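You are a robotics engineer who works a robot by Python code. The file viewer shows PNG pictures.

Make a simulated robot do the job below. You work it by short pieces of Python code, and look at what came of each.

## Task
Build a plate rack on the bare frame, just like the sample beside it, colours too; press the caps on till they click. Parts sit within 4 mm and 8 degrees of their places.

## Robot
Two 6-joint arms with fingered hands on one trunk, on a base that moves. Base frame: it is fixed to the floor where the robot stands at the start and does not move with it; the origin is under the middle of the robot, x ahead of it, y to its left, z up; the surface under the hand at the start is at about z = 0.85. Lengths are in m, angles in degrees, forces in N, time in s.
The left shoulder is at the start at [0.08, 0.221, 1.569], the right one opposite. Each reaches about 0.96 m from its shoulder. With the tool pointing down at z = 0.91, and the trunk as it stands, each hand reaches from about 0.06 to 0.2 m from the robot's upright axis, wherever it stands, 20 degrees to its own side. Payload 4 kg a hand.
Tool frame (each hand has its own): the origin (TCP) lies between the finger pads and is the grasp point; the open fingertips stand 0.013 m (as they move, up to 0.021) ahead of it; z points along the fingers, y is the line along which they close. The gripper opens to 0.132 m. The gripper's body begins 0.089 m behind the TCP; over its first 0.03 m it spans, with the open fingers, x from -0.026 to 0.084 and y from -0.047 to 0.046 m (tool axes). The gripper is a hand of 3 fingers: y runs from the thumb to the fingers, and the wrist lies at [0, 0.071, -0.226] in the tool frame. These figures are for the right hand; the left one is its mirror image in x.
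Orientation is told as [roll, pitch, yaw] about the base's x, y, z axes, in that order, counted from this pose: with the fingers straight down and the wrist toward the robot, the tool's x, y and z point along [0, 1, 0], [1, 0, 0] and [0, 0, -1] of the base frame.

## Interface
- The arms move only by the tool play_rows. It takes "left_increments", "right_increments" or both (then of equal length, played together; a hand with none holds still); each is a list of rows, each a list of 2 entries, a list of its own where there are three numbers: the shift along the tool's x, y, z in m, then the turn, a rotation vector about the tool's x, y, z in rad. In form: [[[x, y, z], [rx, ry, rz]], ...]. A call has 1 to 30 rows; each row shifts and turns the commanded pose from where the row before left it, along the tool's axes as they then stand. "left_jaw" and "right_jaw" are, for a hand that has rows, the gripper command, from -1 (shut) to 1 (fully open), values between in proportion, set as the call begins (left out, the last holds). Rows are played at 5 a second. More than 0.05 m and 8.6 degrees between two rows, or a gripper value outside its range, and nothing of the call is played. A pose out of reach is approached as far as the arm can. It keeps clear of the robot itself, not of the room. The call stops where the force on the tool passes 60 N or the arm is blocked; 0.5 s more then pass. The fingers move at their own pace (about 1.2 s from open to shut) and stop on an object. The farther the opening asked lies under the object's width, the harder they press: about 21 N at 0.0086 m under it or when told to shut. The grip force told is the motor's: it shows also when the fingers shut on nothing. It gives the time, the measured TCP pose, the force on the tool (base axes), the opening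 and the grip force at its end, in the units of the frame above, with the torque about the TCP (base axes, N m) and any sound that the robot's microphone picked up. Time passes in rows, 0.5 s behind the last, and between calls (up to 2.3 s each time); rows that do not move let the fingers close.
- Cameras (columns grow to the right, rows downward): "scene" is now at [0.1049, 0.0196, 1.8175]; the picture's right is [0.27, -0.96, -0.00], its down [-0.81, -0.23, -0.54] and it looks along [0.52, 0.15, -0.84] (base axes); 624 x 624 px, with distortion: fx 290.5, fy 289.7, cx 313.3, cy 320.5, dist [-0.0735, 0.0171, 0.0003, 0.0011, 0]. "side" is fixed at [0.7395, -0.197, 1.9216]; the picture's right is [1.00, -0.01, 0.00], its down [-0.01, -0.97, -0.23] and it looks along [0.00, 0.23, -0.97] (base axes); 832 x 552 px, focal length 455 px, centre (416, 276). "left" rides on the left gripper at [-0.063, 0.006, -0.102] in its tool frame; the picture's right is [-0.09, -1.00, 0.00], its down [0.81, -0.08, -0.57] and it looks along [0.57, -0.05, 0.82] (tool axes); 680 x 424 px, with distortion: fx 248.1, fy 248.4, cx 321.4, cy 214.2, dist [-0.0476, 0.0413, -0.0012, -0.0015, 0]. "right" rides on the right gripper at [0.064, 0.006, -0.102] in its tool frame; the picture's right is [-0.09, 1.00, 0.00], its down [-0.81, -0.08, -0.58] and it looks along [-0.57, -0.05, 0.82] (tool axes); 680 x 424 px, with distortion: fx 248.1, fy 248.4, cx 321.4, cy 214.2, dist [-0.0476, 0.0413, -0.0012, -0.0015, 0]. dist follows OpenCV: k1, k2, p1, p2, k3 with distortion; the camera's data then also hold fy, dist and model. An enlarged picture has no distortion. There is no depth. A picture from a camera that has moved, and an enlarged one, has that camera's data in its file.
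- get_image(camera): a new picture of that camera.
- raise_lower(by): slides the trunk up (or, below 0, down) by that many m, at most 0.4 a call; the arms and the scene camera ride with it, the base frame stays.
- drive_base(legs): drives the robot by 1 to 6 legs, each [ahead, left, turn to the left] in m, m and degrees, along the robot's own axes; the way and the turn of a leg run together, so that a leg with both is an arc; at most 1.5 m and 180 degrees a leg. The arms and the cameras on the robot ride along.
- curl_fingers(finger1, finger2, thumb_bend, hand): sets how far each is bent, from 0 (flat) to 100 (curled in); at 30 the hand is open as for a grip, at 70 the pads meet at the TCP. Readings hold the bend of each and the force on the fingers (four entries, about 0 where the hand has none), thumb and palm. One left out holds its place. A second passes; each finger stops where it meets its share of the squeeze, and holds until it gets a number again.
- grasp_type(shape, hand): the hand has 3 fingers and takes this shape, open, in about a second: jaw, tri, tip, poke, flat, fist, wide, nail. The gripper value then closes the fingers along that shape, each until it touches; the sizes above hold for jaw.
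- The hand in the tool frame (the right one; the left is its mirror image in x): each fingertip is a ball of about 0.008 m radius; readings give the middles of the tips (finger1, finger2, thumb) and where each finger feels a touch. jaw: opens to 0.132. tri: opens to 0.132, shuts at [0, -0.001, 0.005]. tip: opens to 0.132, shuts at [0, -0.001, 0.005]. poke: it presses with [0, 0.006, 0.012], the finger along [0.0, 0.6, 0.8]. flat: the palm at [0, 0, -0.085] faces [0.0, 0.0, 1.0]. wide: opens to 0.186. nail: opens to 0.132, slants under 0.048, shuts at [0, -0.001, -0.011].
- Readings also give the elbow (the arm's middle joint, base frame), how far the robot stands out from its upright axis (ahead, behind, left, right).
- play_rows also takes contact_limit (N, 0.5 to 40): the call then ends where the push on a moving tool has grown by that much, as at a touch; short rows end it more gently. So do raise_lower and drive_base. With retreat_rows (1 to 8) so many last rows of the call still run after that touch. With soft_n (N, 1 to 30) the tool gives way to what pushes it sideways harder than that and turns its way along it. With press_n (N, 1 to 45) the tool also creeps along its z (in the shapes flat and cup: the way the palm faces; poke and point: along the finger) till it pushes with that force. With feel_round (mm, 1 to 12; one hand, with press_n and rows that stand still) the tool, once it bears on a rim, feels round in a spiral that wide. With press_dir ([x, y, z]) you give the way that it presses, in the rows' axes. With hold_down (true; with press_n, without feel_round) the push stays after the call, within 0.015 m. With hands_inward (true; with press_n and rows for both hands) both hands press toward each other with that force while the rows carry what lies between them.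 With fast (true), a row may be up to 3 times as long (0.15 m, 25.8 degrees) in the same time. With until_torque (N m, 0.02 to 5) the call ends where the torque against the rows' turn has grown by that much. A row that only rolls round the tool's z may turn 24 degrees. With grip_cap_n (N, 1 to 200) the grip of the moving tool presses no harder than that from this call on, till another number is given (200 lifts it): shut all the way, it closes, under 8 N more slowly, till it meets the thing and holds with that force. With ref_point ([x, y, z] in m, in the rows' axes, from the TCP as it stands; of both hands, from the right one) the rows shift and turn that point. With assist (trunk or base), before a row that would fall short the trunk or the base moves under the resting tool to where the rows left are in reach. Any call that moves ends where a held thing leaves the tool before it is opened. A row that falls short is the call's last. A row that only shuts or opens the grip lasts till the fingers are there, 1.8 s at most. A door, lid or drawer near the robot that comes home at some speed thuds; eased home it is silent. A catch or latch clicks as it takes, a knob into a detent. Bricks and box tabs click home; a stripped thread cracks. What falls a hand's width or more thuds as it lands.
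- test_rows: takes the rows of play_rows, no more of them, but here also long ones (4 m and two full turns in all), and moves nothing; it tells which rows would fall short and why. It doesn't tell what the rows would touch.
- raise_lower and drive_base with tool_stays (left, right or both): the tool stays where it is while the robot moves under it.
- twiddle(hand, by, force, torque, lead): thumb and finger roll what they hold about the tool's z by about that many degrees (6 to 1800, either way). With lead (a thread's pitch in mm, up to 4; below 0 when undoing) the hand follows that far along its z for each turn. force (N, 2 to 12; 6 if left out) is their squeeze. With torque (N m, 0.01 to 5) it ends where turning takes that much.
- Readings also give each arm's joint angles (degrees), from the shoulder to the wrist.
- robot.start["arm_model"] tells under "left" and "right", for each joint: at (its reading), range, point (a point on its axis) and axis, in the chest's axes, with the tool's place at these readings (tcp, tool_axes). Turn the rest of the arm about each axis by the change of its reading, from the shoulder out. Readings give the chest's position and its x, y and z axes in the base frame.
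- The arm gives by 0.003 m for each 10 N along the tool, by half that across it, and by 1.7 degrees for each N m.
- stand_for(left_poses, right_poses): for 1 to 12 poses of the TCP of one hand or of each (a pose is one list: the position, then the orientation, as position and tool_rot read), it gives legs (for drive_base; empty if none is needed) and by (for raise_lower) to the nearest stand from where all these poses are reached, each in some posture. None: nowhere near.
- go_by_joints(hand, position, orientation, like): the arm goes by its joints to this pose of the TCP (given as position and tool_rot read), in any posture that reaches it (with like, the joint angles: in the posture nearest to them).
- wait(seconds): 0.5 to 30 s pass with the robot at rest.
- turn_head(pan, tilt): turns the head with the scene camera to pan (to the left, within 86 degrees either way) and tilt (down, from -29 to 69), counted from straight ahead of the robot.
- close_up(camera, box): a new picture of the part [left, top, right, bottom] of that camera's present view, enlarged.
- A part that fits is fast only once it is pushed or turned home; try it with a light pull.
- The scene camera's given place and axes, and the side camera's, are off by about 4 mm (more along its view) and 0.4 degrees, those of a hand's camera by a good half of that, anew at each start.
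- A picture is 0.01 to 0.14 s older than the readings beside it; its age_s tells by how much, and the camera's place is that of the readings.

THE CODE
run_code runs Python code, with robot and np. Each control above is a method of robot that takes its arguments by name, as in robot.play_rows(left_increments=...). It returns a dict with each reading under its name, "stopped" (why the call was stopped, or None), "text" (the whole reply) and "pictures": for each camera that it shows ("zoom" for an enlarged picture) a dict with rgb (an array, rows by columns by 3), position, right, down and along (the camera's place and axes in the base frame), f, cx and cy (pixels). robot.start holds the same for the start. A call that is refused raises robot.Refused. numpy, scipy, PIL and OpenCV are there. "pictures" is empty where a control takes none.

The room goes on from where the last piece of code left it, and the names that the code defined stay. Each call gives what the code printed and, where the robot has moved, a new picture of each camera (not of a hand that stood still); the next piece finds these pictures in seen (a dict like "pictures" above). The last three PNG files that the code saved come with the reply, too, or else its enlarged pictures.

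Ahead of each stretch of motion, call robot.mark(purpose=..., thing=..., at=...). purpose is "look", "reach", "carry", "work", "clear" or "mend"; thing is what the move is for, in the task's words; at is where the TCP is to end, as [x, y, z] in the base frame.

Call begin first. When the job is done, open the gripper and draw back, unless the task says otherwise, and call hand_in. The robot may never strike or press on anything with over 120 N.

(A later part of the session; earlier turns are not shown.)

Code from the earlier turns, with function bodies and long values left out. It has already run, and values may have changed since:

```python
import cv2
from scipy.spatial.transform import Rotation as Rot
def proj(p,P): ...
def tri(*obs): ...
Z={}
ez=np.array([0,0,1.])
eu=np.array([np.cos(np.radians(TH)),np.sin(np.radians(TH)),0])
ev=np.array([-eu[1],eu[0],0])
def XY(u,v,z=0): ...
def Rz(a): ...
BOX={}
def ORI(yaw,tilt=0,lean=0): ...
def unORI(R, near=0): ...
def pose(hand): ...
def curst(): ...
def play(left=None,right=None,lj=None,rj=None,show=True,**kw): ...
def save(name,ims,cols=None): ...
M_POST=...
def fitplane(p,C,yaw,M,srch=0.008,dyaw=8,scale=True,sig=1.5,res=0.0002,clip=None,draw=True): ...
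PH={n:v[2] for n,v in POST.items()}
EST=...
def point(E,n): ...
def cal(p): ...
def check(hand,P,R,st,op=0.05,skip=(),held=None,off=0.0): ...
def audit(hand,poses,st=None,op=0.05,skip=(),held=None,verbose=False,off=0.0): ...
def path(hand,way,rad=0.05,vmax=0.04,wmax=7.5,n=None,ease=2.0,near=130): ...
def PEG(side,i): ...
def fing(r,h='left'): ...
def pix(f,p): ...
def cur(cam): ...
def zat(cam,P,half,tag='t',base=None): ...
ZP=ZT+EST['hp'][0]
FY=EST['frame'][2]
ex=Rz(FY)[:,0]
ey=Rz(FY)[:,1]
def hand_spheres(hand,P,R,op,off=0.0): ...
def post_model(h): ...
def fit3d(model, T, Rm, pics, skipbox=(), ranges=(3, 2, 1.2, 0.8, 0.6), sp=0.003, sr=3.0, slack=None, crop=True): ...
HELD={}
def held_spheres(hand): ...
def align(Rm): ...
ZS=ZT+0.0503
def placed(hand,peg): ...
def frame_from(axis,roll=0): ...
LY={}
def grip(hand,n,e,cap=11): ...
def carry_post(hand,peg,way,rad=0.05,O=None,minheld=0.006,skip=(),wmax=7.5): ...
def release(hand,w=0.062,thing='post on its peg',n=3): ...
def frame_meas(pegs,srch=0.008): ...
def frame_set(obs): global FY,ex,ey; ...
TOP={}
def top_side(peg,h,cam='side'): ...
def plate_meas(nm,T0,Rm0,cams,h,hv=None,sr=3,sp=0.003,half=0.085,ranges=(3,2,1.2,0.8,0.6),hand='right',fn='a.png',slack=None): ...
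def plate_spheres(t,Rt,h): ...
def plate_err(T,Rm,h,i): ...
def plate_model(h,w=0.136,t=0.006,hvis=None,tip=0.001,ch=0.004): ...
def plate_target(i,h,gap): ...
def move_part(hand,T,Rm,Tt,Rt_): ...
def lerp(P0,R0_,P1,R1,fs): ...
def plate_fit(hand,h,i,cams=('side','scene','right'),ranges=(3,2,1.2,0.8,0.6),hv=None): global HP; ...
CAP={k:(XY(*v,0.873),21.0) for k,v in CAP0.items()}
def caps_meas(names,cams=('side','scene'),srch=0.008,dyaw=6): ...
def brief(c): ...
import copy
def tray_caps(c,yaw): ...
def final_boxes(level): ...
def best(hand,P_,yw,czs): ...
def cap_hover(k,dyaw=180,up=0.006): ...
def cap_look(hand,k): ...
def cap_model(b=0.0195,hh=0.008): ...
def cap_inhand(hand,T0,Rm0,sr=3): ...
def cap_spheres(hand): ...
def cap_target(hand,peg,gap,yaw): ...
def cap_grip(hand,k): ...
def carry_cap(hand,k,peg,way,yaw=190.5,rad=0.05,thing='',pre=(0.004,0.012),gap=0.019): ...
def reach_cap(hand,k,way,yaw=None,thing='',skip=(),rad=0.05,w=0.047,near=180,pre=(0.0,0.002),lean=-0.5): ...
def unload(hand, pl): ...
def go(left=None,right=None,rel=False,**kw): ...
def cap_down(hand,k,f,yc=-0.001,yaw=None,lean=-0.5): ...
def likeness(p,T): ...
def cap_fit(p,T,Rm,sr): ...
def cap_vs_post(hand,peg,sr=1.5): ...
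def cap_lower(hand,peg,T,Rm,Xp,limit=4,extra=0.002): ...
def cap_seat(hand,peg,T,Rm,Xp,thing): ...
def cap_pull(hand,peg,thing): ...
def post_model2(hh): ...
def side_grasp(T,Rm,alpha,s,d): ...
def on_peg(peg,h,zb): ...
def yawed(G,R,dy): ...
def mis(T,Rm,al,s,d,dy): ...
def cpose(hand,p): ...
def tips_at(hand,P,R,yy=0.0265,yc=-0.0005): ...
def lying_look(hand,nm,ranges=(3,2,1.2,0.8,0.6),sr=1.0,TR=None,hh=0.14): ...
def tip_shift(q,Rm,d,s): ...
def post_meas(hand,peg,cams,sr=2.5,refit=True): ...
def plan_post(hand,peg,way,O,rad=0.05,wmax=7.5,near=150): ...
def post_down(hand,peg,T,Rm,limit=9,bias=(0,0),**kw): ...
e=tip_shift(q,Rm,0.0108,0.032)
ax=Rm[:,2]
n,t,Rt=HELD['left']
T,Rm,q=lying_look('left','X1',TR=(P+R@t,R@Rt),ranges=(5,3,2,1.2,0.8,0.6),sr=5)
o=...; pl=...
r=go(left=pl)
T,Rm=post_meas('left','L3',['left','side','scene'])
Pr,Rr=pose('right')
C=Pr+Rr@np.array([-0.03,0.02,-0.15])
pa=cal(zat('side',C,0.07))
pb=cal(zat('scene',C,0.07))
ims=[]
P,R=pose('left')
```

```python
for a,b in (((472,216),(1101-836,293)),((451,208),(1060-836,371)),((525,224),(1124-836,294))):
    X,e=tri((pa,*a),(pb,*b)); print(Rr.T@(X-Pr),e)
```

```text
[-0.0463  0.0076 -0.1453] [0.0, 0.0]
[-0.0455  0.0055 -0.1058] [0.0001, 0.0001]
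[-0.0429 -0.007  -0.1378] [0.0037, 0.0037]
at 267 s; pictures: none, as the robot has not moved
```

```python
_hs=hand_spheres
def hand_spheres(hand,P,R,op,off=0.0):
    sx=-1 if hand=='right' else 1
    return _hs(hand,P,R,op,off)+[(P+R@np.array([sx*0.038,0,z_]),0.009) for z_ in (-0.112,-0.122,-0.132,-0.14)]
P,R=pose('left'); dR=align(Rm); B=T-Rm[:,2]*0.14; P1=PEG('L',3)+ez*B[2]+dR@(P-B); R1=dR@R
gap=B[2]-ZP; tot=B[2]-(ZP-0.037)-0.003
audit('left',[(P1-ez*tot,R1)],op=0.056,skip=('X1',))
ds=[0.001,gap*0.45,gap*0.85,gap+0.002,gap+0.006]+list(np.arange(gap+0.011,tot-0.002,0.005))+[tot]
r=play(left=[(P1-ez*d,R1) for d in ds],contact_limit=6); print('went down %.1f of %.1f'%((P1-pose('left')[0])[2]*1e3,tot*1e3))
T,Rm=post_meas('left','L3',['left','side','scene'])
assert (T-Rm[:,2]*0.14)[2]<ZP-0.030
assert release('left',0.058,n=2)
placed('left','L3')
def top_tri(peg,h,cams=('side','scene'),M=None):
    X=PEG(peg[0],int(peg[1]))+ez*(ZP-0.0374+h); ob=[];ys=[];ims=[]
    for c in cams:
        p=cal(zat(c,X,0.035)); f=fitplane(p,X,FY,M or M_POST,srch=0.005,dyaw=4); ob.append(pix(f,p)); ys.append(f['yaw']); ims.append(f['im'])
    Y,e=tri(*ob); d=Y-X; print(peg,'top off along/across/up mm',np.round(np.array([d@ex,d@ey,d[2]])*1e3,1),'yaw',np.round(np.array(ys)-FY,1),e); return Y,ys[0],ims
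ims=[]
for pg in ('L3','R3'):
    Y,yw,im=top_tri(pg,0.14); TOP[pg]=(Y,yw); ims+=im
save('b.png',ims)
```

```text
left {'n': 1, 'bad': [], 'spare': 0.303, 'm': (26, 0, [-7, -30, 121, 71, -31, 24]), 'arm': (0.048, 'PL1', 0), 'hand': (0.0, 'PL1', 0)}
t 269.5 stop: None | chest z 1.43
  left [0.6639 0.0254 1.0126] ori [100.6 -79.2  -1.1] F [0.4, -0.1, -2.0] M [0.02, 0.03, 0.03] w 0.0371 g 21.1 q [ -7 -31 122  71 -31  24]
went down 43.9 of 43.8
  fit n [427] median mm 0.08 shifts [[0.0, -0.0, -0.0]]
  hand only: in tool [-0.0326 -0.0016  0.0087] turned [-0.2  0.4  0.4]
  fit n [431, 366, 431] median mm 0.10 shifts [[0.6, 0.5, -0.8], [-0.0, -0.0, 0.0], [0.0, -0.0, 0.0]]
  bottom off along/across/up mm [  0.22   0.12 -33.72] rot deg [0.26 0.09 0.46]
t 270.9 stop: None | chest z 1.43
  left [0.6642 0.0259 1.0121] ori [100.3 -79.3  -1.1] F [0.5, -0.2, -0.1] M [0.02, -0.01, 0.0] w 0.0574 g 0.1 q [ -6 -30 122  72 -31  23]
  bend [53.0, 53.0, 52.0] ff [0.1, 0.0, 0.0, 0.0, 0.0, 0.0] tips [[-0.0114, 0.0362, 0.0055], [0.0117, 0.0366, 0.0054], [0.0001, -0.0366, 0.0041]] touch None
  free
L3 top off along/across/up mm [-0.3  0.2  0.5] yaw [0.4 0.4] [0.0, 0.0]
R3 top off along/across/up mm [0.  0.2 0.6] yaw [0.5 0.5] [0.0, 0.0]
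at 271 s; pictures: scene, left, side, a.png, b.png
```

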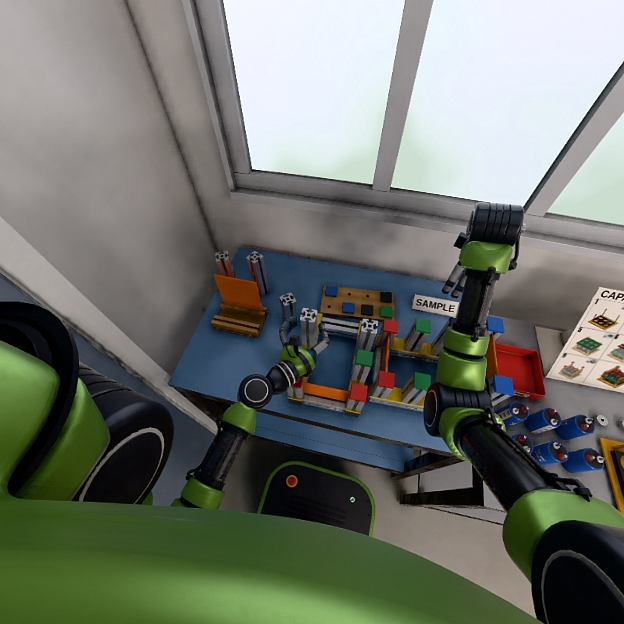

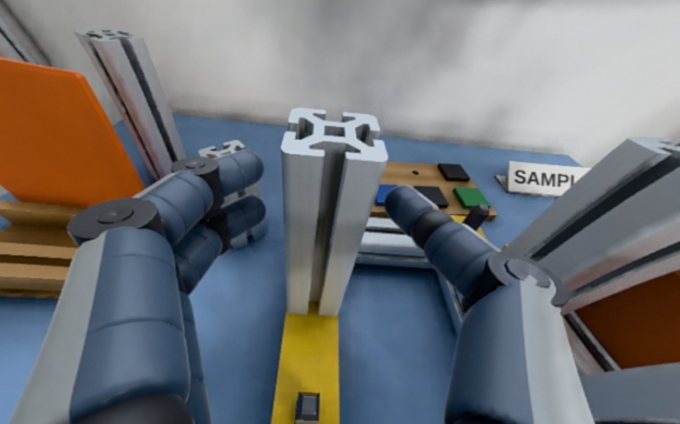

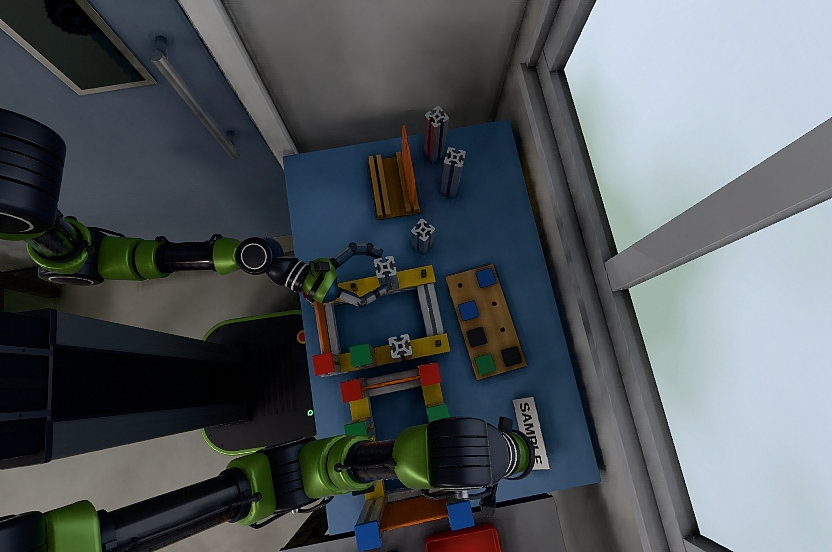

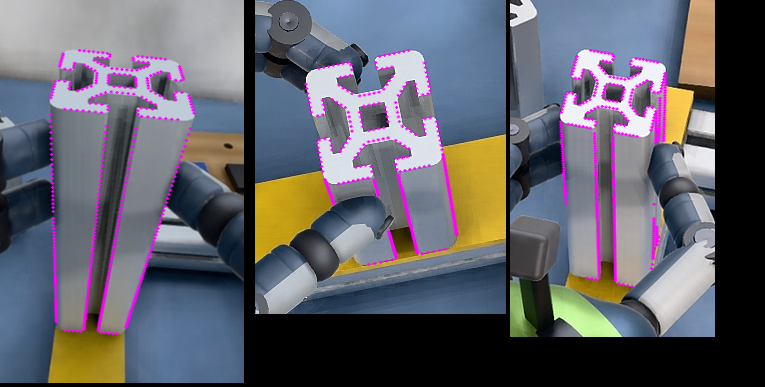

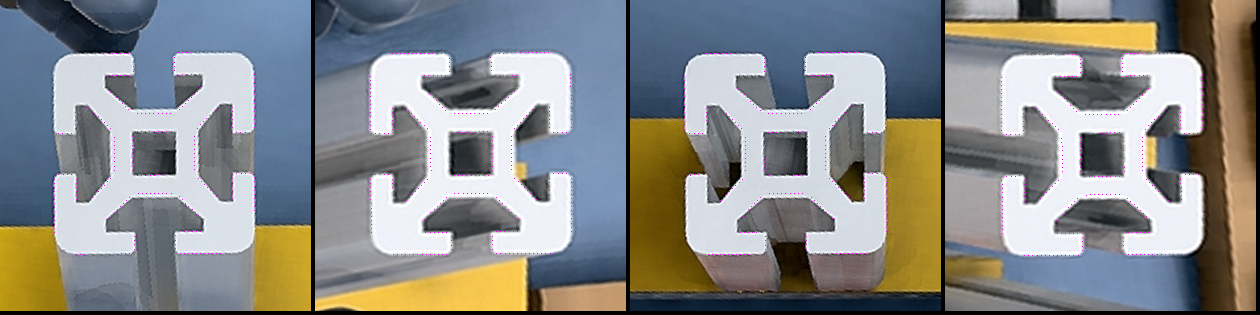

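```python
def stand_meas(n):
    X=point(EST,n); ob=[];ys=[]
    for c in ('side','scene'):
        p=cal(zat(c,X,0.035)); f=fitplane(p,X,EST[n][2],M_POST,srch=0.004,dyaw=3); ob.append(pix(f,p)); ys.append(f['yaw'])
    Y,e=tri(*ob); print(n,np.round((Y-X)*1e3,1),np.round(np.array(ys)-EST[n][2],1),e)
stand_meas('C')
st=curst(); TC=point(EST,'C'); RC=Rz(EST['C'][2]-90)
for al in (10,15,20,25,30,58,63):
    s_=0.02; d_=0.006 if al<40 else 0.011
    print(al,brief(check('left',*side_grasp(TC,RC,al,s_,d_),st,0.056,skip=('C',))),'\n    ',brief(check('left',*side_grasp(*on_peg('L2',0.11,ZS),al,s_,d_),st,0.056)),brief(check('left',*side_grasp(*on_peg('L2',0.11,ZS+0.065),al,s_,d_),st,0.056))[:3])
```

```text
C [-0.  -0.  -0.1] [ 0. -0.] [0.0, 0.0]
10 (35, 0.211, [5, 11, 102, 25, -80, 129], (0.098, 'PL1'), (0.031, 'PL3')) 
     (9, 0.356, [-2, -6, 131, 41, -106, 110], (0.141, 'PL1'), (0.037, 'PL1')) (0, 0.389, [-2, 0, 138, 44, -115, 120])
15 (39, 0.222, [3, 8, 105, 22, -76, 127], (0.092, 'PL3'), (0.021, 'PL3')) 
     (13, 0.369, [-3, -10, 134, 39, -101, 106], (0.149, 'PL1'), (0.036, 'PL1')) (4, 0.404, [-3, -3, 140, 42, -111, 115])
20 (41, 0.23, [1, 6, 106, 18, -72, 126], (0.082, 'PL3'), (0.01, 'PL3')) 
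     (11, 0.38, [-3, -13, 136, 38, -96, 102], (0.154, 'PL1'), (0.036, 'PL1')) (4, 0.418, [-3, -7, 143, 39, -107, 111])
25 (39, 0.237, [0, 4, 108, 15, -68, 125], (0.07, 'PL3'), (0.0, 'PL3')) 
     (10, 0.388, [-4, -17, 137, 37, -90, 98], (0.159, 'PL1'), (0.034, 'PL1')) (2, 0.429, [-4, -11, 145, 38, -101, 107])
30 (38, 0.242, [-2, 2, 109, 11, -63, 125], (0.058, 'PL3'), (-0.01, 'PL3')) 
     (9, 0.394, [-4, -21, 138, 36, -84, 94], (0.157, 'PL1'), (0.032, 'PL1')) (1, 0.438, [-4, -15, 146, 36, -95, 102])
58 (38, 0.228, [-13, -8, 106, -20, -34, 134], (0.027, 'PL1'), (-0.045, 'PL3')) 
     (12, 0.375, [-9, -39, 135, 45, -44, 61], (0.119, 'PL1'), (0.02, 'PL1')) (2, 0.434, [-9, -37, 145, 38, -53, 72])
63 (32, 0.218, [-15, -9, 104, -30, -29, 140], (0.01, 'PL1'), (-0.04, 'PL3')) 
     (14, 0.363, [-10, -40, 133, 51, -37, 52], (0.113, 'PL1'), (0.019, 'PL1')) (4, 0.422, [-10, -40, 143, 42, -45, 64])
at 271 s; pictures: 874_zoom.png, 875_zoom.png
```

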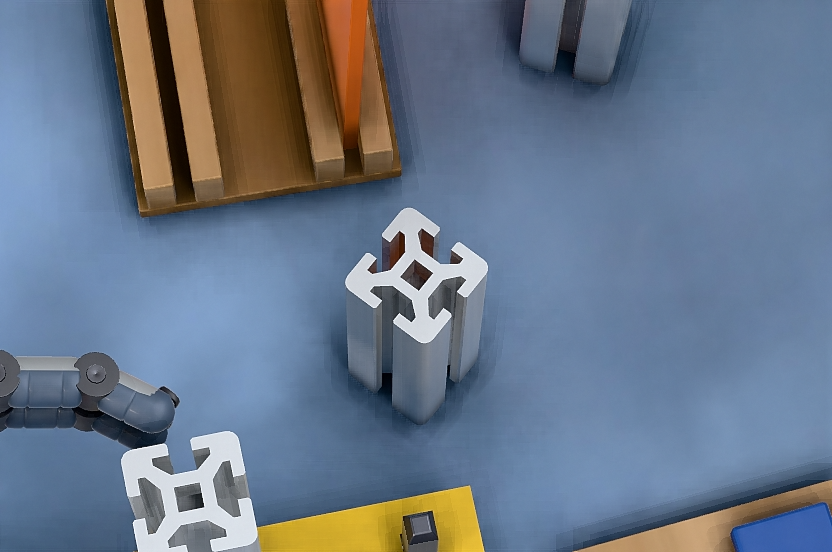

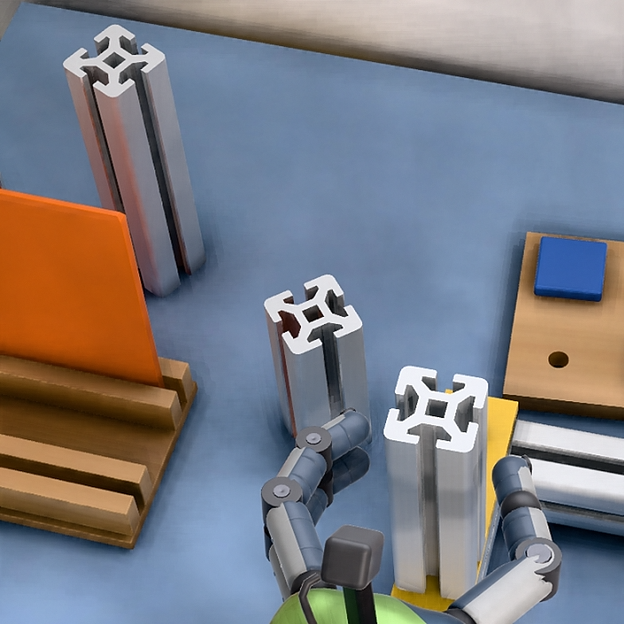

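```python
LY['C']=(TC,RC); G,RG=side_grasp(TC,RC,16,0.02,0.006); oG=tuple(unORI(RG,140))
P,R=pose('left'); o0=tuple(unORI(R,100))
pl=path('left',[(P+ez*0.058-ex*0.005,(101,-72,0)),(XY(0.725,-0.02,1.075),(125,-38,0)),(G+ez*0.075,oG),(G+ez*0.004,oG)],rad=0.035,vmax=0.036,ease=3,near=100)
o=audit('left',pl[1:],op=0.058)
assert not o['bad'] and o['hand'][0]>0.004 and o['arm'][0]>0.018
robot.mark(purpose='reach',thing='11 cm post',at=G.tolist())
r=go(left=pl); fing(r)
T,Rm,q=lying_look('left','C',hh=0.11)
```

```text
left {'n': 15, 'bad': [], 'spare': 0.226, 'm': (10, 3, [-7, -20, 137, 29, -55, 83]), 'arm': (0.071, 'PL1', 0), 'hand': (0.007, 'PL3', 0)}
t 274.6 stop: None | chest z 1.4282
  left [0.7503 0.1294 0.9497] ori [141.3 -16.2  -0.4] F [-0.2, -0.1, -0.1] M [0.0, -0.02, 0.01] w 0.0571 g 0.0 q [  3   8 107  20 -77 127]
  bend [53.0, 53.0, 52.0] ff [0.0, 0.0, 0.0, 0.0, 0.1, 0.0] tips [[-0.0114, 0.0362, 0.0055], [0.0117, 0.0366, 0.0054], [-0.0009, -0.0385, 0.0037]] touch None
Traceback (most recent call last):
  File "code152", line 10, in lying_look
    T,Rm,ims=fit3d(post_model2(hh),T,Rm,[p],(nm,),ranges=ranges,sr=sr,sp=0.003,slack=[1e-5]); save('a.png',ims)
             ~~~~~^^^^^^^^^^^^^^^^^^^^^^^^^^^^^^^^^^^^^^^^^^^^^^^^^^^^^^^^^^^^^^^^^^^^^^^^^^
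  File "code72", line 59, in fit3d
    Pm,Dm=model(Rm.T@(p['position']-T)); X=T+Pm@Rm.T; ok=visible(p['position'],X,occ,skipbox); X=X+x[6+3*k:9+3*k]
          ~~~~~^^^^^^^^^^^^^^^^^^^^^^^^
  File "code146", line 7, in g
    a,b=f(c); c2=F@(c+np.array([0,0,hh])); a2,b2=f(c2); k=(a2[:,2]<-hh+1e-6)|(a2[:,2]==0)
                                                 ~^^^^
  File "code72", line 31, in f
    return np.vstack(P),np.vstack(D)
           ~~~~~~~~~^^^
ValueError: need at least one array to concatenate
at 275 s; pictures: scene, left, side, 878_zoom.png
```

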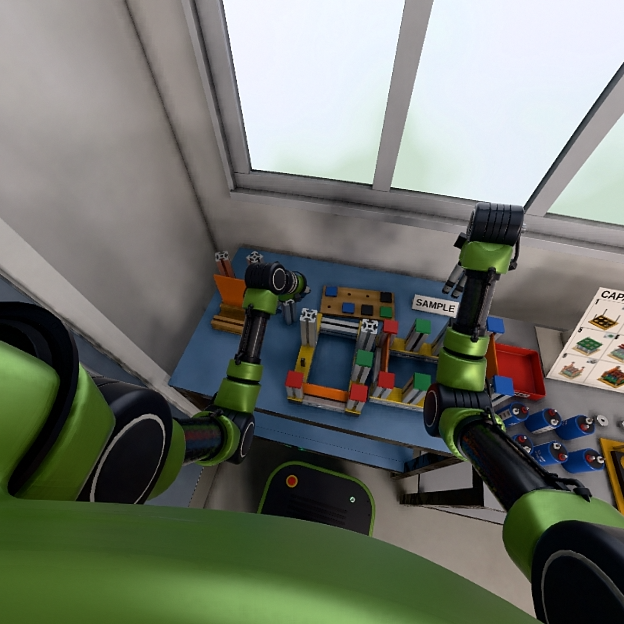

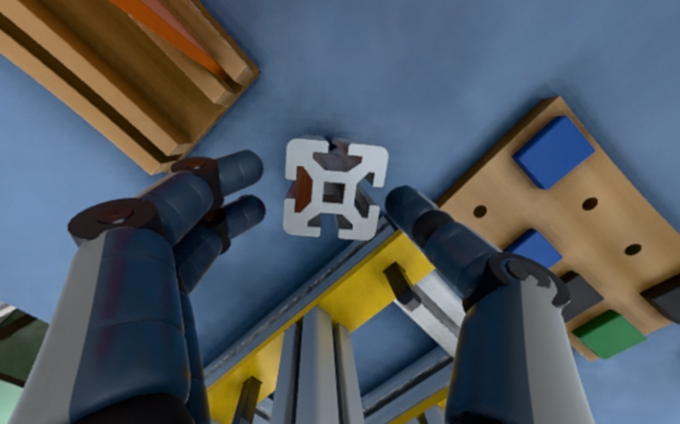

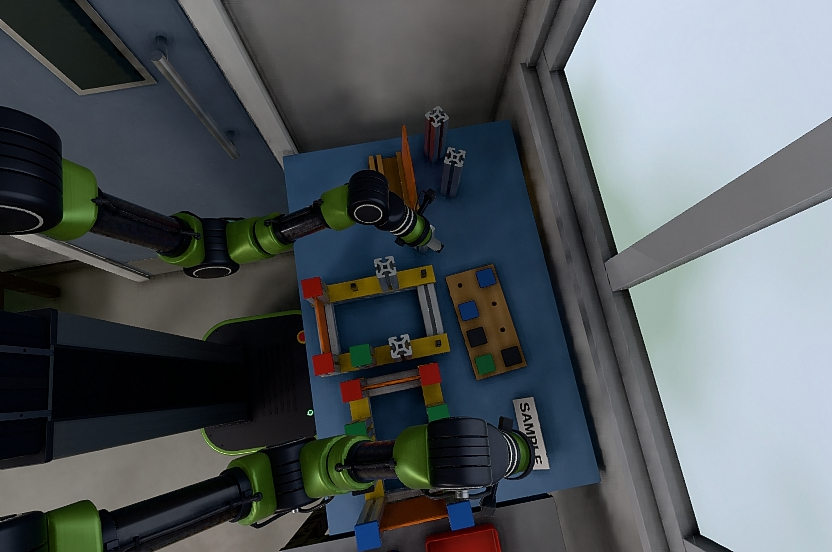

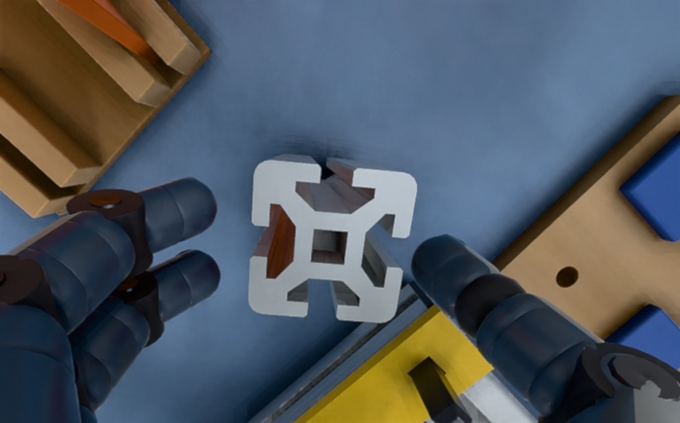

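```python
def stand_look(hand,nm,TR=None,sr=0.3):
    T,Rm=TR or LY[nm]; p=cal(zat(hand,T,0.04)); y_=np.degrees(np.arctan2(Rm[1,0],Rm[0,0]))
    f=fitplane(p,T,y_,M_POST,srch=0.006,dyaw=4); T=p['position']+(f['X']-p['position'])/f['s']*1.003; Rm=Rz(f['yaw']-y_)@Rm
    T,Rm,ims=fit3d(post_model(PH[nm]),T,Rm,[p],(nm,),ranges=(1.2,0.8,0.6),sr=sr,slack=[1e-5]); save('a.png',ims)
    P,R=cpose(hand,p); q=(tips_at(hand,P,R)-T)@Rm*np.array([1,-1,-1]); HELD[hand]=(nm,R.T@(T-P),R.T@Rm)
    print('  shut tips in post frame (side,toward hand,from top) mm',np.round(q*1e3,1).tolist()); return T,Rm,q
T,Rm,q=stand_look('left','C')
```

```text
fit n [144] median mm 0.04 shifts [[-0.0, 0.0, 0.0]]
  shut tips in post frame (side,toward hand,from top) mm [[-29.0, -6.3, 11.5], [-29.0, 16.8, 18.2], [24.0, 5.4, 14.3]]
at 275 s; pictures: a.png
```

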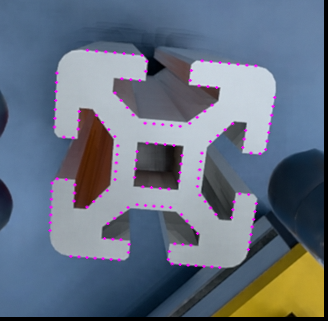

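```python
e=tip_shift(q,Rm,0.0061,0.018); P,R=pose('left')
r=play(left=[(P+e,R)])
T,Rm,q=stand_look('left','C')
e=tip_shift(q,Rm,0.0061,0.018); assert np.linalg.norm(e[:2])<0.002; P,R=pose('left')
r=play(left=[(P+e*np.array([1,1,0]),R)]*4,lj=-1,grip_cap_n=12); fing(r)
T,Rm,q=stand_look('left','C',TR=(T,Rm),sr=1)
```

```text
t 275.3 stop: None | chest z 1.4282
  left [0.7503 0.1259 0.9468] ori [141.3 -16.2  -0.4] F [-1.3, 0.6, 0.2] M [-0.01, -0.01, 0.01] w 0.0571 g 0.1 q [  2   8 106  20 -76 127]
  fit n [145] median mm 0.03 shifts [[0.0, 0.0, 0.0]]
  shut tips in post frame (side,toward hand,from top) mm [[-26.4, -4.8, 14.6], [-26.4, 18.2, 21.3], [26.6, 6.9, 17.3]]
t 277.2 stop: None | chest z 1.4282
  left [0.7516 0.1251 0.9452] ori [141.3 -16.2  -0.4] F [0.6, -0.1, -0.1] M [0.0, 0.01, 0.0] w 0.0368 g 12.0 q [  2   8 106  20 -76 127]
  bend [59.0, 59.0, 58.0] ff [5.2, 5.1, 0.0, 0.1, 10.3, 0.0] tips [[-0.0119, 0.0264, 0.0047], [0.0126, 0.0261, 0.0054], [0.0001, -0.0268, 0.0035]] touch [[-0.0113, 0.0199, 0.005], [0.0114, 0.0198, 0.0055], [-0.0003, -0.0198, 0.0029]]
  fit n [144] median mm 0.04 shifts [[-0.0, 0.0, 0.0]]
  shut tips in post frame (side,toward hand,from top) mm [[-27.0, -5.5, 16.3], [-26.9, 17.5, 23.0], [26.1, 6.0, 19.1]]
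at 277 s; pictures: scene, left, side, a.png
```

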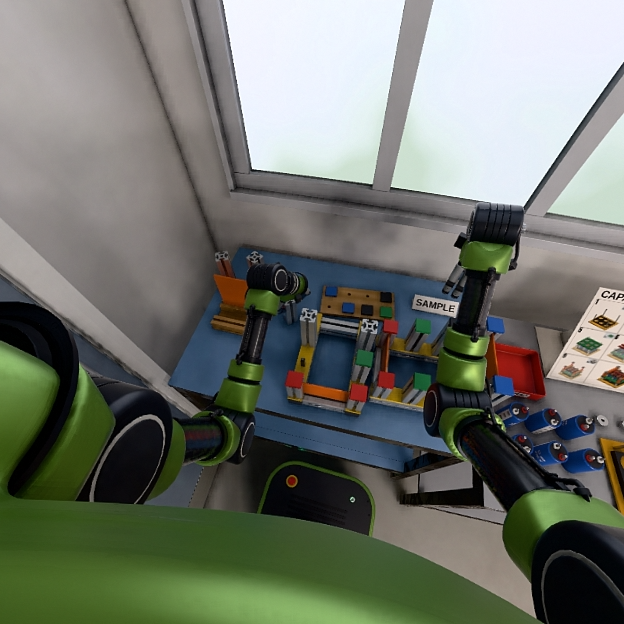

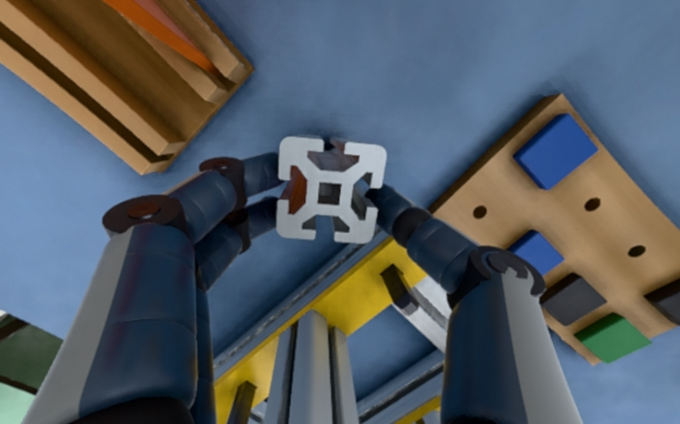

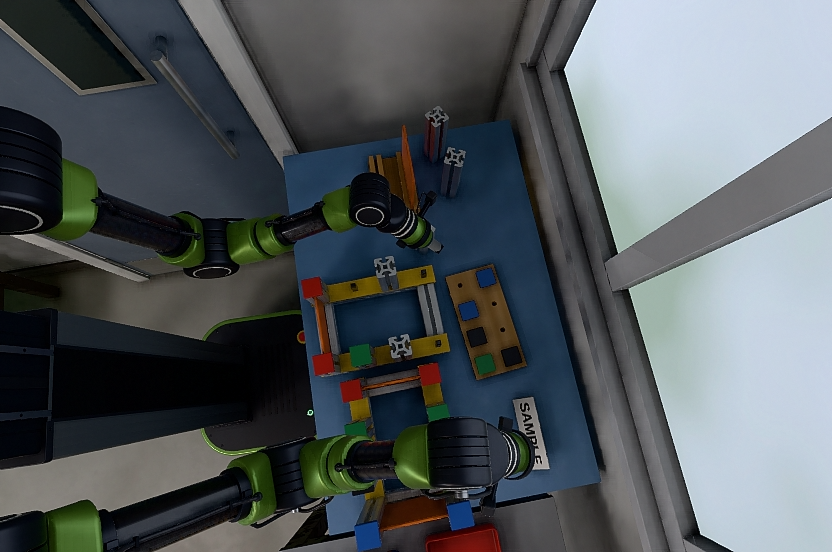

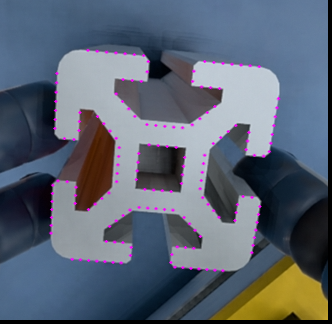

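```python
BOX.pop('C')
pl,o,Ph=plan_post('left','L2',lambda P,Ph,oh:[(P+ez*0.075+ev*0.008,(138,-16,0)),(XY(0.66,0.03,1.055),(115,-16,0)),(np.r_[(Ph+ey*0.06)[:2],Ph[2]+0.014],oh)],(100.5,-16,0),rad=0.04,near=140)
o=audit('left',pl[1:-1],op=0.037,held=held_spheres('left'))
assert not o['bad'] and o['hand'][0]>0.008 and o['arm'][0]>0.02 and o['held'][0]>0.008
robot.mark(purpose='carry',thing='11 cm post to its peg',at=(Ph-ez*0.046).tolist())
r=go(left=pl); fing(r)
T,Rm=post_meas('left','L2',['left','side','scene'])
```

```text
left {'n': 11, 'bad': [], 'spare': 0.228, 'm': (1, 7, [11, -1, 138, 45, -114, 109]), 'arm': (0.093, 'PL3', 0), 'hand': (0.019, 'PL3', 0), 'held': (0.005, 'table', 0)}
  armarm 0.218 [100.7 -16.2  -0.4]
left {'n': 10, 'bad': [], 'spare': 0.237, 'm': (1, 6, [11, -1, 138, 45, -114, 109]), 'arm': (0.1, 'PL1', 0), 'hand': (0.029, 'PL3', 0), 'held': (0.018, 'pegL2', 9)}
t 280.2 stop: None | chest z 1.4297
  left [0.5954 0.0128 1.0468] ori [101.  -16.2  -0.1] F [-0.6, -0.2, -1.9] M [0.01, 0.0, 0.01] w 0.0367 g 12.1 q [  -3   -6  140   40 -108  112]
  bend [59.0, 59.0, 58.0] ff [5.0, 5.2, 0.0, 0.1, 10.2, 0.0] tips [[-0.0119, 0.0264, 0.0047], [0.0126, 0.0261, 0.0054], [0.0001, -0.0268, 0.0035]] touch [[-0.0107, 0.0193, 0.0048], [0.0118, 0.0203, 0.0051], [-0.0003, -0.0201, 0.0034]]
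  fit n [164] median mm 0.05 shifts [[0.0, 0.0, -0.0]]
  hand only: in tool [-0.0116 -0.0004 -0.0122] turned [-0.5 -0.1 -0. ]
  fit n [147, 295, 204] median mm 0.07 shifts [[0.5, 0.3, -0.8], [-0.0, 0.0, 0.0], [0.0, -0.0, -0.0]]
  bottom off along/across/up mm [ 1.94 -0.23 14.34] rot deg [-0.46  0.96  0.3 ]
at 280 s; pictures: scene, left, side, a.png
```

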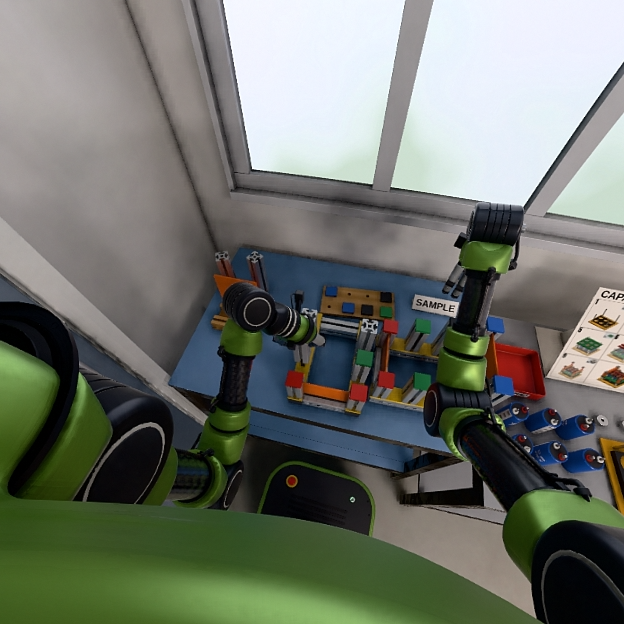

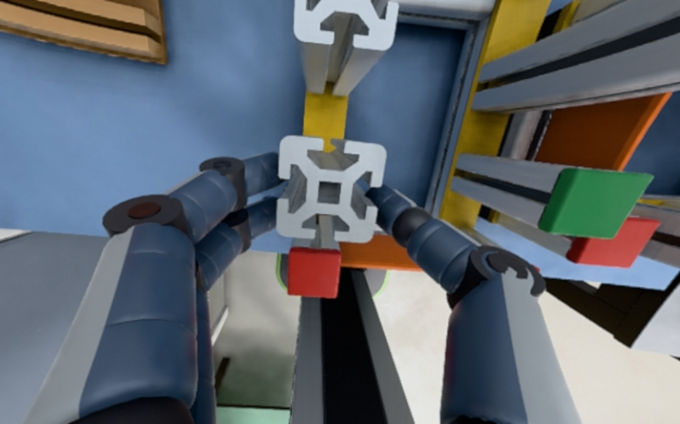

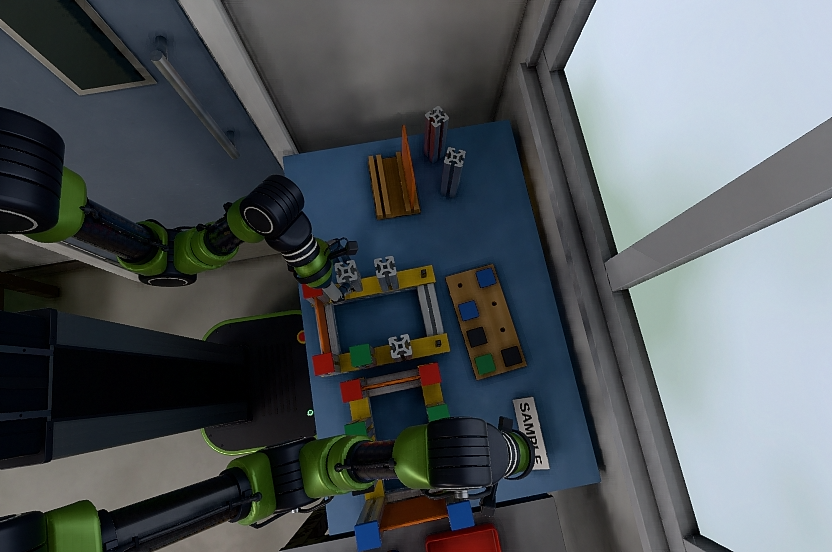

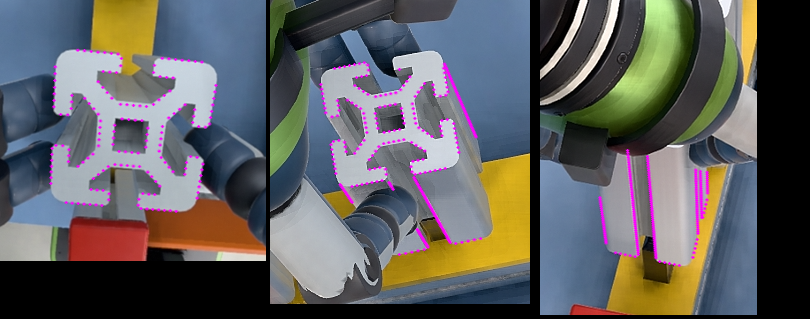

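```python
post_down('left','L2',T,Rm)
assert release('left',0.058,n=2)
```

```text
left {'n': 1, 'bad': [], 'spare': 0.374, 'm': (12, 0, [-3, -11, 135, 38, -99, 105]), 'arm': (0.151, 'PL1', 0), 'hand': (0.036, 'PL1', 0)}
t 283.5 stop: stopped in row 12 (left hand): the force on the tool changed by as much as  | chest z 1.4295
  left [0.5914 0.0119 0.9951] ori [100.4 -17.2  -0.4] F [-0.1, 1.4, 0.5] M [-0.01, -0.01, 0.0] w 0.0355 g 12.7 q [  -3  -12  136   38 -100  105]
  went down 51.6 of 52.2 mm
  bend [60.0, 60.0, 59.0] ff [6.1, 5.9, 0.0, 0.1, 10.9, 0.0] tips [[-0.0127, 0.0251, 0.006], [0.0118, 0.0255, 0.0057], [-0.0002, -0.0265, 0.0038]] touch [[-0.0127, 0.0188, 0.0055], [0.012, 0.0185, 0.0055], [0.0003, -0.0216, 0.0041]]
  fit n [164] median mm 0.05 shifts [[-0.0, -0.0, 0.0]]
  hand only: in tool [-0.0116 -0.0014 -0.0131] turned [-0.4  0.1  0.5]
  fit n [144, 290, 160] median mm 0.11 shifts [[0.8, -1.0, 0.3], [0.0, 0.0, 0.0], [-0.0, -0.0, -0.0]]
  bottom off along/across/up mm [  0.36  -1.39 -37.26] rot deg [-0.67 -0.24  0.21]
t 284.9 stop: None | chest z 1.4297
  left [0.5912 0.0115 0.995 ] ori [100.4 -17.2  -0.4] F [0.5, 1.2, 0.4] M [0.02, 0.0, 0.01] w 0.057 g 0.0 q [ -3 -12 136  38 -99 105]
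  bend [53.0, 53.0, 53.0] ff [0.0, 0.0, 0.0, 0.0, 0.0, 0.0] tips [[-0.0124, 0.0357, 0.0047], [0.0117, 0.0355, 0.0049], [0.0001, -0.0381, 0.0043]] touch None
  free
at 285 s; pictures: scene, left, side, a.png
```

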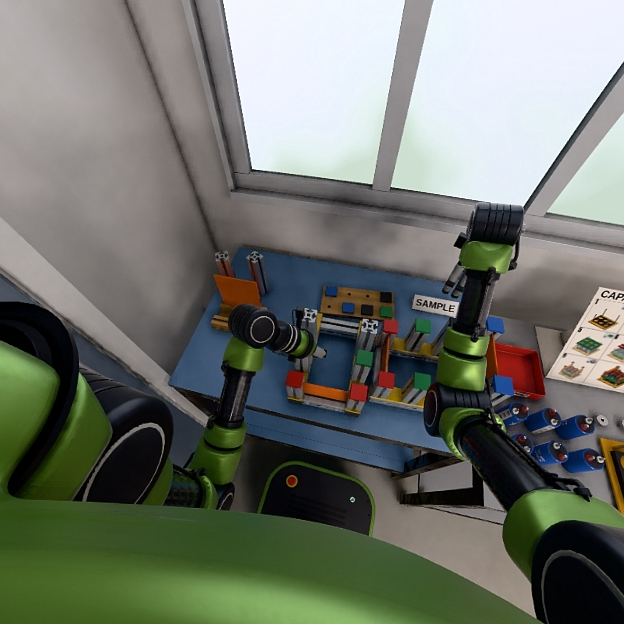

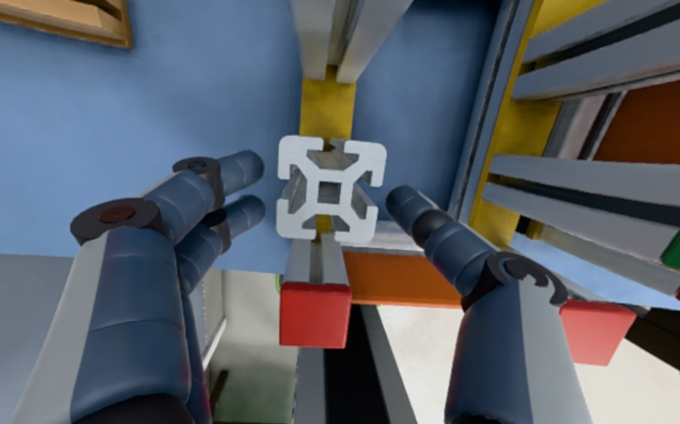

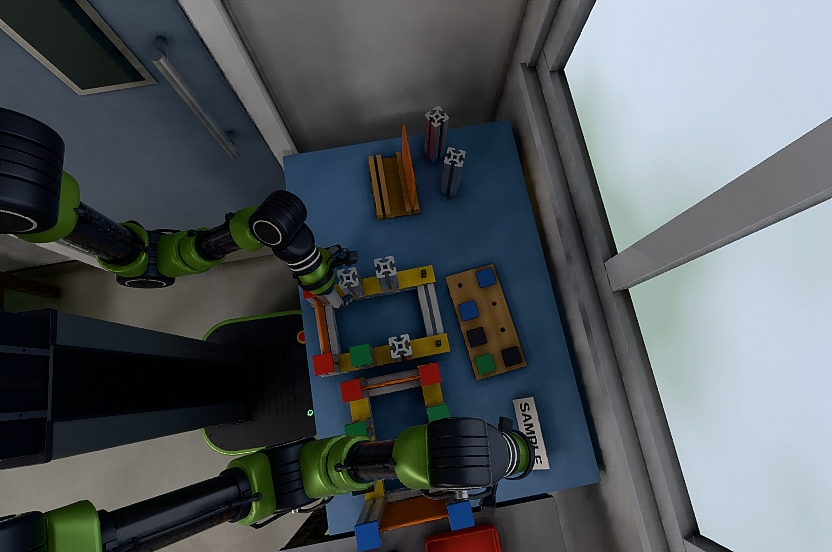

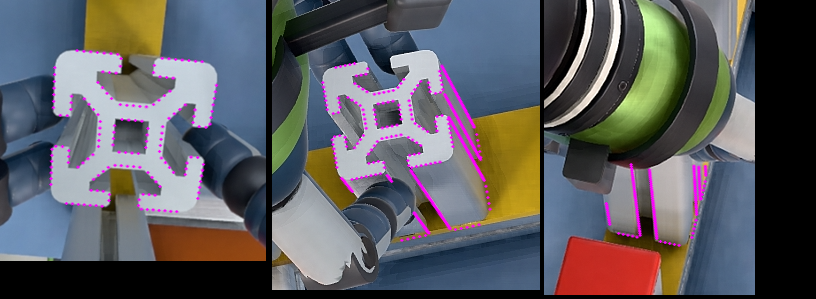

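```python
x,y,h,cz=curst(); BOX0=copy.deepcopy(BOX)
def best2(hand,P_,yws,czs,leans=(0,),tilts=(0,)):
    o=[]
    for cz2 in czs:
      for yw in yws:
        for ln in leans:
          for tl in tilts:
            c=check(hand,P_,ORI(yw,tl,ln),(x,y,h,cz2),0.047)
            if 'q' in c and c['m']>2: o.append((round(min(c['spare']*1.5,c['arm'][0],c['hand'][0]*3),3),cz2,yw,ln,tl,c['m'],c['spare'],c['arm'],c['hand']))
    o.sort(reverse=True); return o[:2]
czs=np.round(np.arange(1.26,1.58,0.02),2).tolist()
final_boxes(4)
for k in ('bN','bF'):
    for hand,d in (('right',90),('right',180),('right',270),('left',90),('left',180)):
        print(k,hand,d); 
        for b in best2(hand,CAP[k][0]+ez*0.005,[15.5+d+e_ for e_ in (-8,0,8)],czs,leans=(-3,0,3)): print('     ',b)
BOX.clear(); BOX.update(copy.deepcopy(BOX0))
st=curst()
for k in ('gN','kN','kF'):
    for yw in (187,190,193): print(k,yw,brief(check('right',CAP[k][0]+ez*0.005,ORI(yw),st,0.047,skip=('tray','cap'+k))))
```

```text
bN right 90
      (0.0, 1.36, 113.5, -3, 0, 16, 0.001, (0.017, 'PL4'), (0.0, 'PPbig'))
      (0.0, 1.34, 113.5, -3, 0, 20, 0.008, (0.017, 'PL4'), (0.0, 'PPbig'))
bN right 180
      (0.001, 1.48, 195.5, -3, 0, 20, 0.009, (0.001, 'PR4'), (0.012, 'table'))
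      (0.001, 1.48, 187.5, -3, 0, 25, 0.006, (0.001, 'PPbig'), (0.012, 'table'))
bN right 270
      (0.012, 1.38, 293.5, -3, 0, 29, 0.01, (0.012, 'PR4'), (0.012, 'table'))
      (0.011, 1.4, 285.5, -3, 0, 29, 0.009, (0.011, 'PR4'), (0.012, 'table'))
bN left 90
      (0.012, 1.5, 113.5, -3, 0, 27, 0.008, (0.013, 'PL4'), (0.012, 'table'))
      (0.012, 1.48, 105.5, -3, 0, 31, 0.012, (0.012, 'PL4'), (0.012, 'table'))
bN left 180
      (0.001, 1.54, 195.5, -3, 0, 24, 0.005, (0.001, 'PR4'), (0.012, 'table'))
      (0.001, 1.54, 187.5, -3, 0, 21, 0.008, (0.001, 'PPbig'), (0.012, 'table'))
bF right 90
bF right 180
      (0.012, 1.3, 203.5, -3, 0, 8, 0.008, (0.012, 'PPbig'), (0.012, 'table'))
      (0.01, 1.32, 195.5, 0, 0, 20, 0.009, (0.01, 'PL4'), (0.014, 'table'))
bF right 270
bF left 90
      (0.022, 1.36, 97.5, 3, 0, 28, 0.015, (0.023, 'PL4'), (0.012, 'table'))
      (0.021, 1.38, 105.5, 3, 0, 34, 0.018, (0.021, 'PL4'), (0.012, 'table'))
bF left 180
      (0.014, 1.48, 187.5, -3, 0, 6, 0.011, (0.014, 'PL4'), (0.012, 'table'))
      (0.013, 1.48, 195.5, -3, 0, 19, 0.009, (0.014, 'PL4'), (0.012, 'table'))
gN 187 (12, 0.064, [-16, 31, 61, -13, -54, -160], (0.047, 'PR3'), (0.004, 'capkF'))
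gN 190 (8, 0.065, [-15, 31, 61, -10, -53, -164], (0.049, 'PR3'), (0.003, 'capkF'))
gN 193 (3, 0.066, [-15, 31, 61, -7, -53, -169], (0.051, 'PR3'), (0.003, 'capkF'))
kN 187 (20, 0.054, [-22, 34, 57, -17, -54, -152], (0.028, 'PR3'), (0.014, 'table'))
kN 190 (16, 0.055, [-21, 33, 57, -15, -53, -156], (0.028, 'PR3'), (0.014, 'table'))
kN 193 (12, 0.056, [-21, 33, 58, -12, -52, -160], (0.028, 'PR3'), (0.014, 'table'))
kF 187 (15, 0.009, [-15, 48, 30, -15, -41, -157], (0.077, 'PR3'), (0.002, 'capgN'))
kF 190 (10, 0.01, [-14, 48, 31, -12, -40, -162], (0.078, 's5'), (0.002, 'capgN'))
kF 193 (5, 0.01, [-14, 48, 32, -8, -40, -167], (0.076, 's5'), (0.003, 'capgN'))
at 285 s; pictures: none, as the robot has not moved
```

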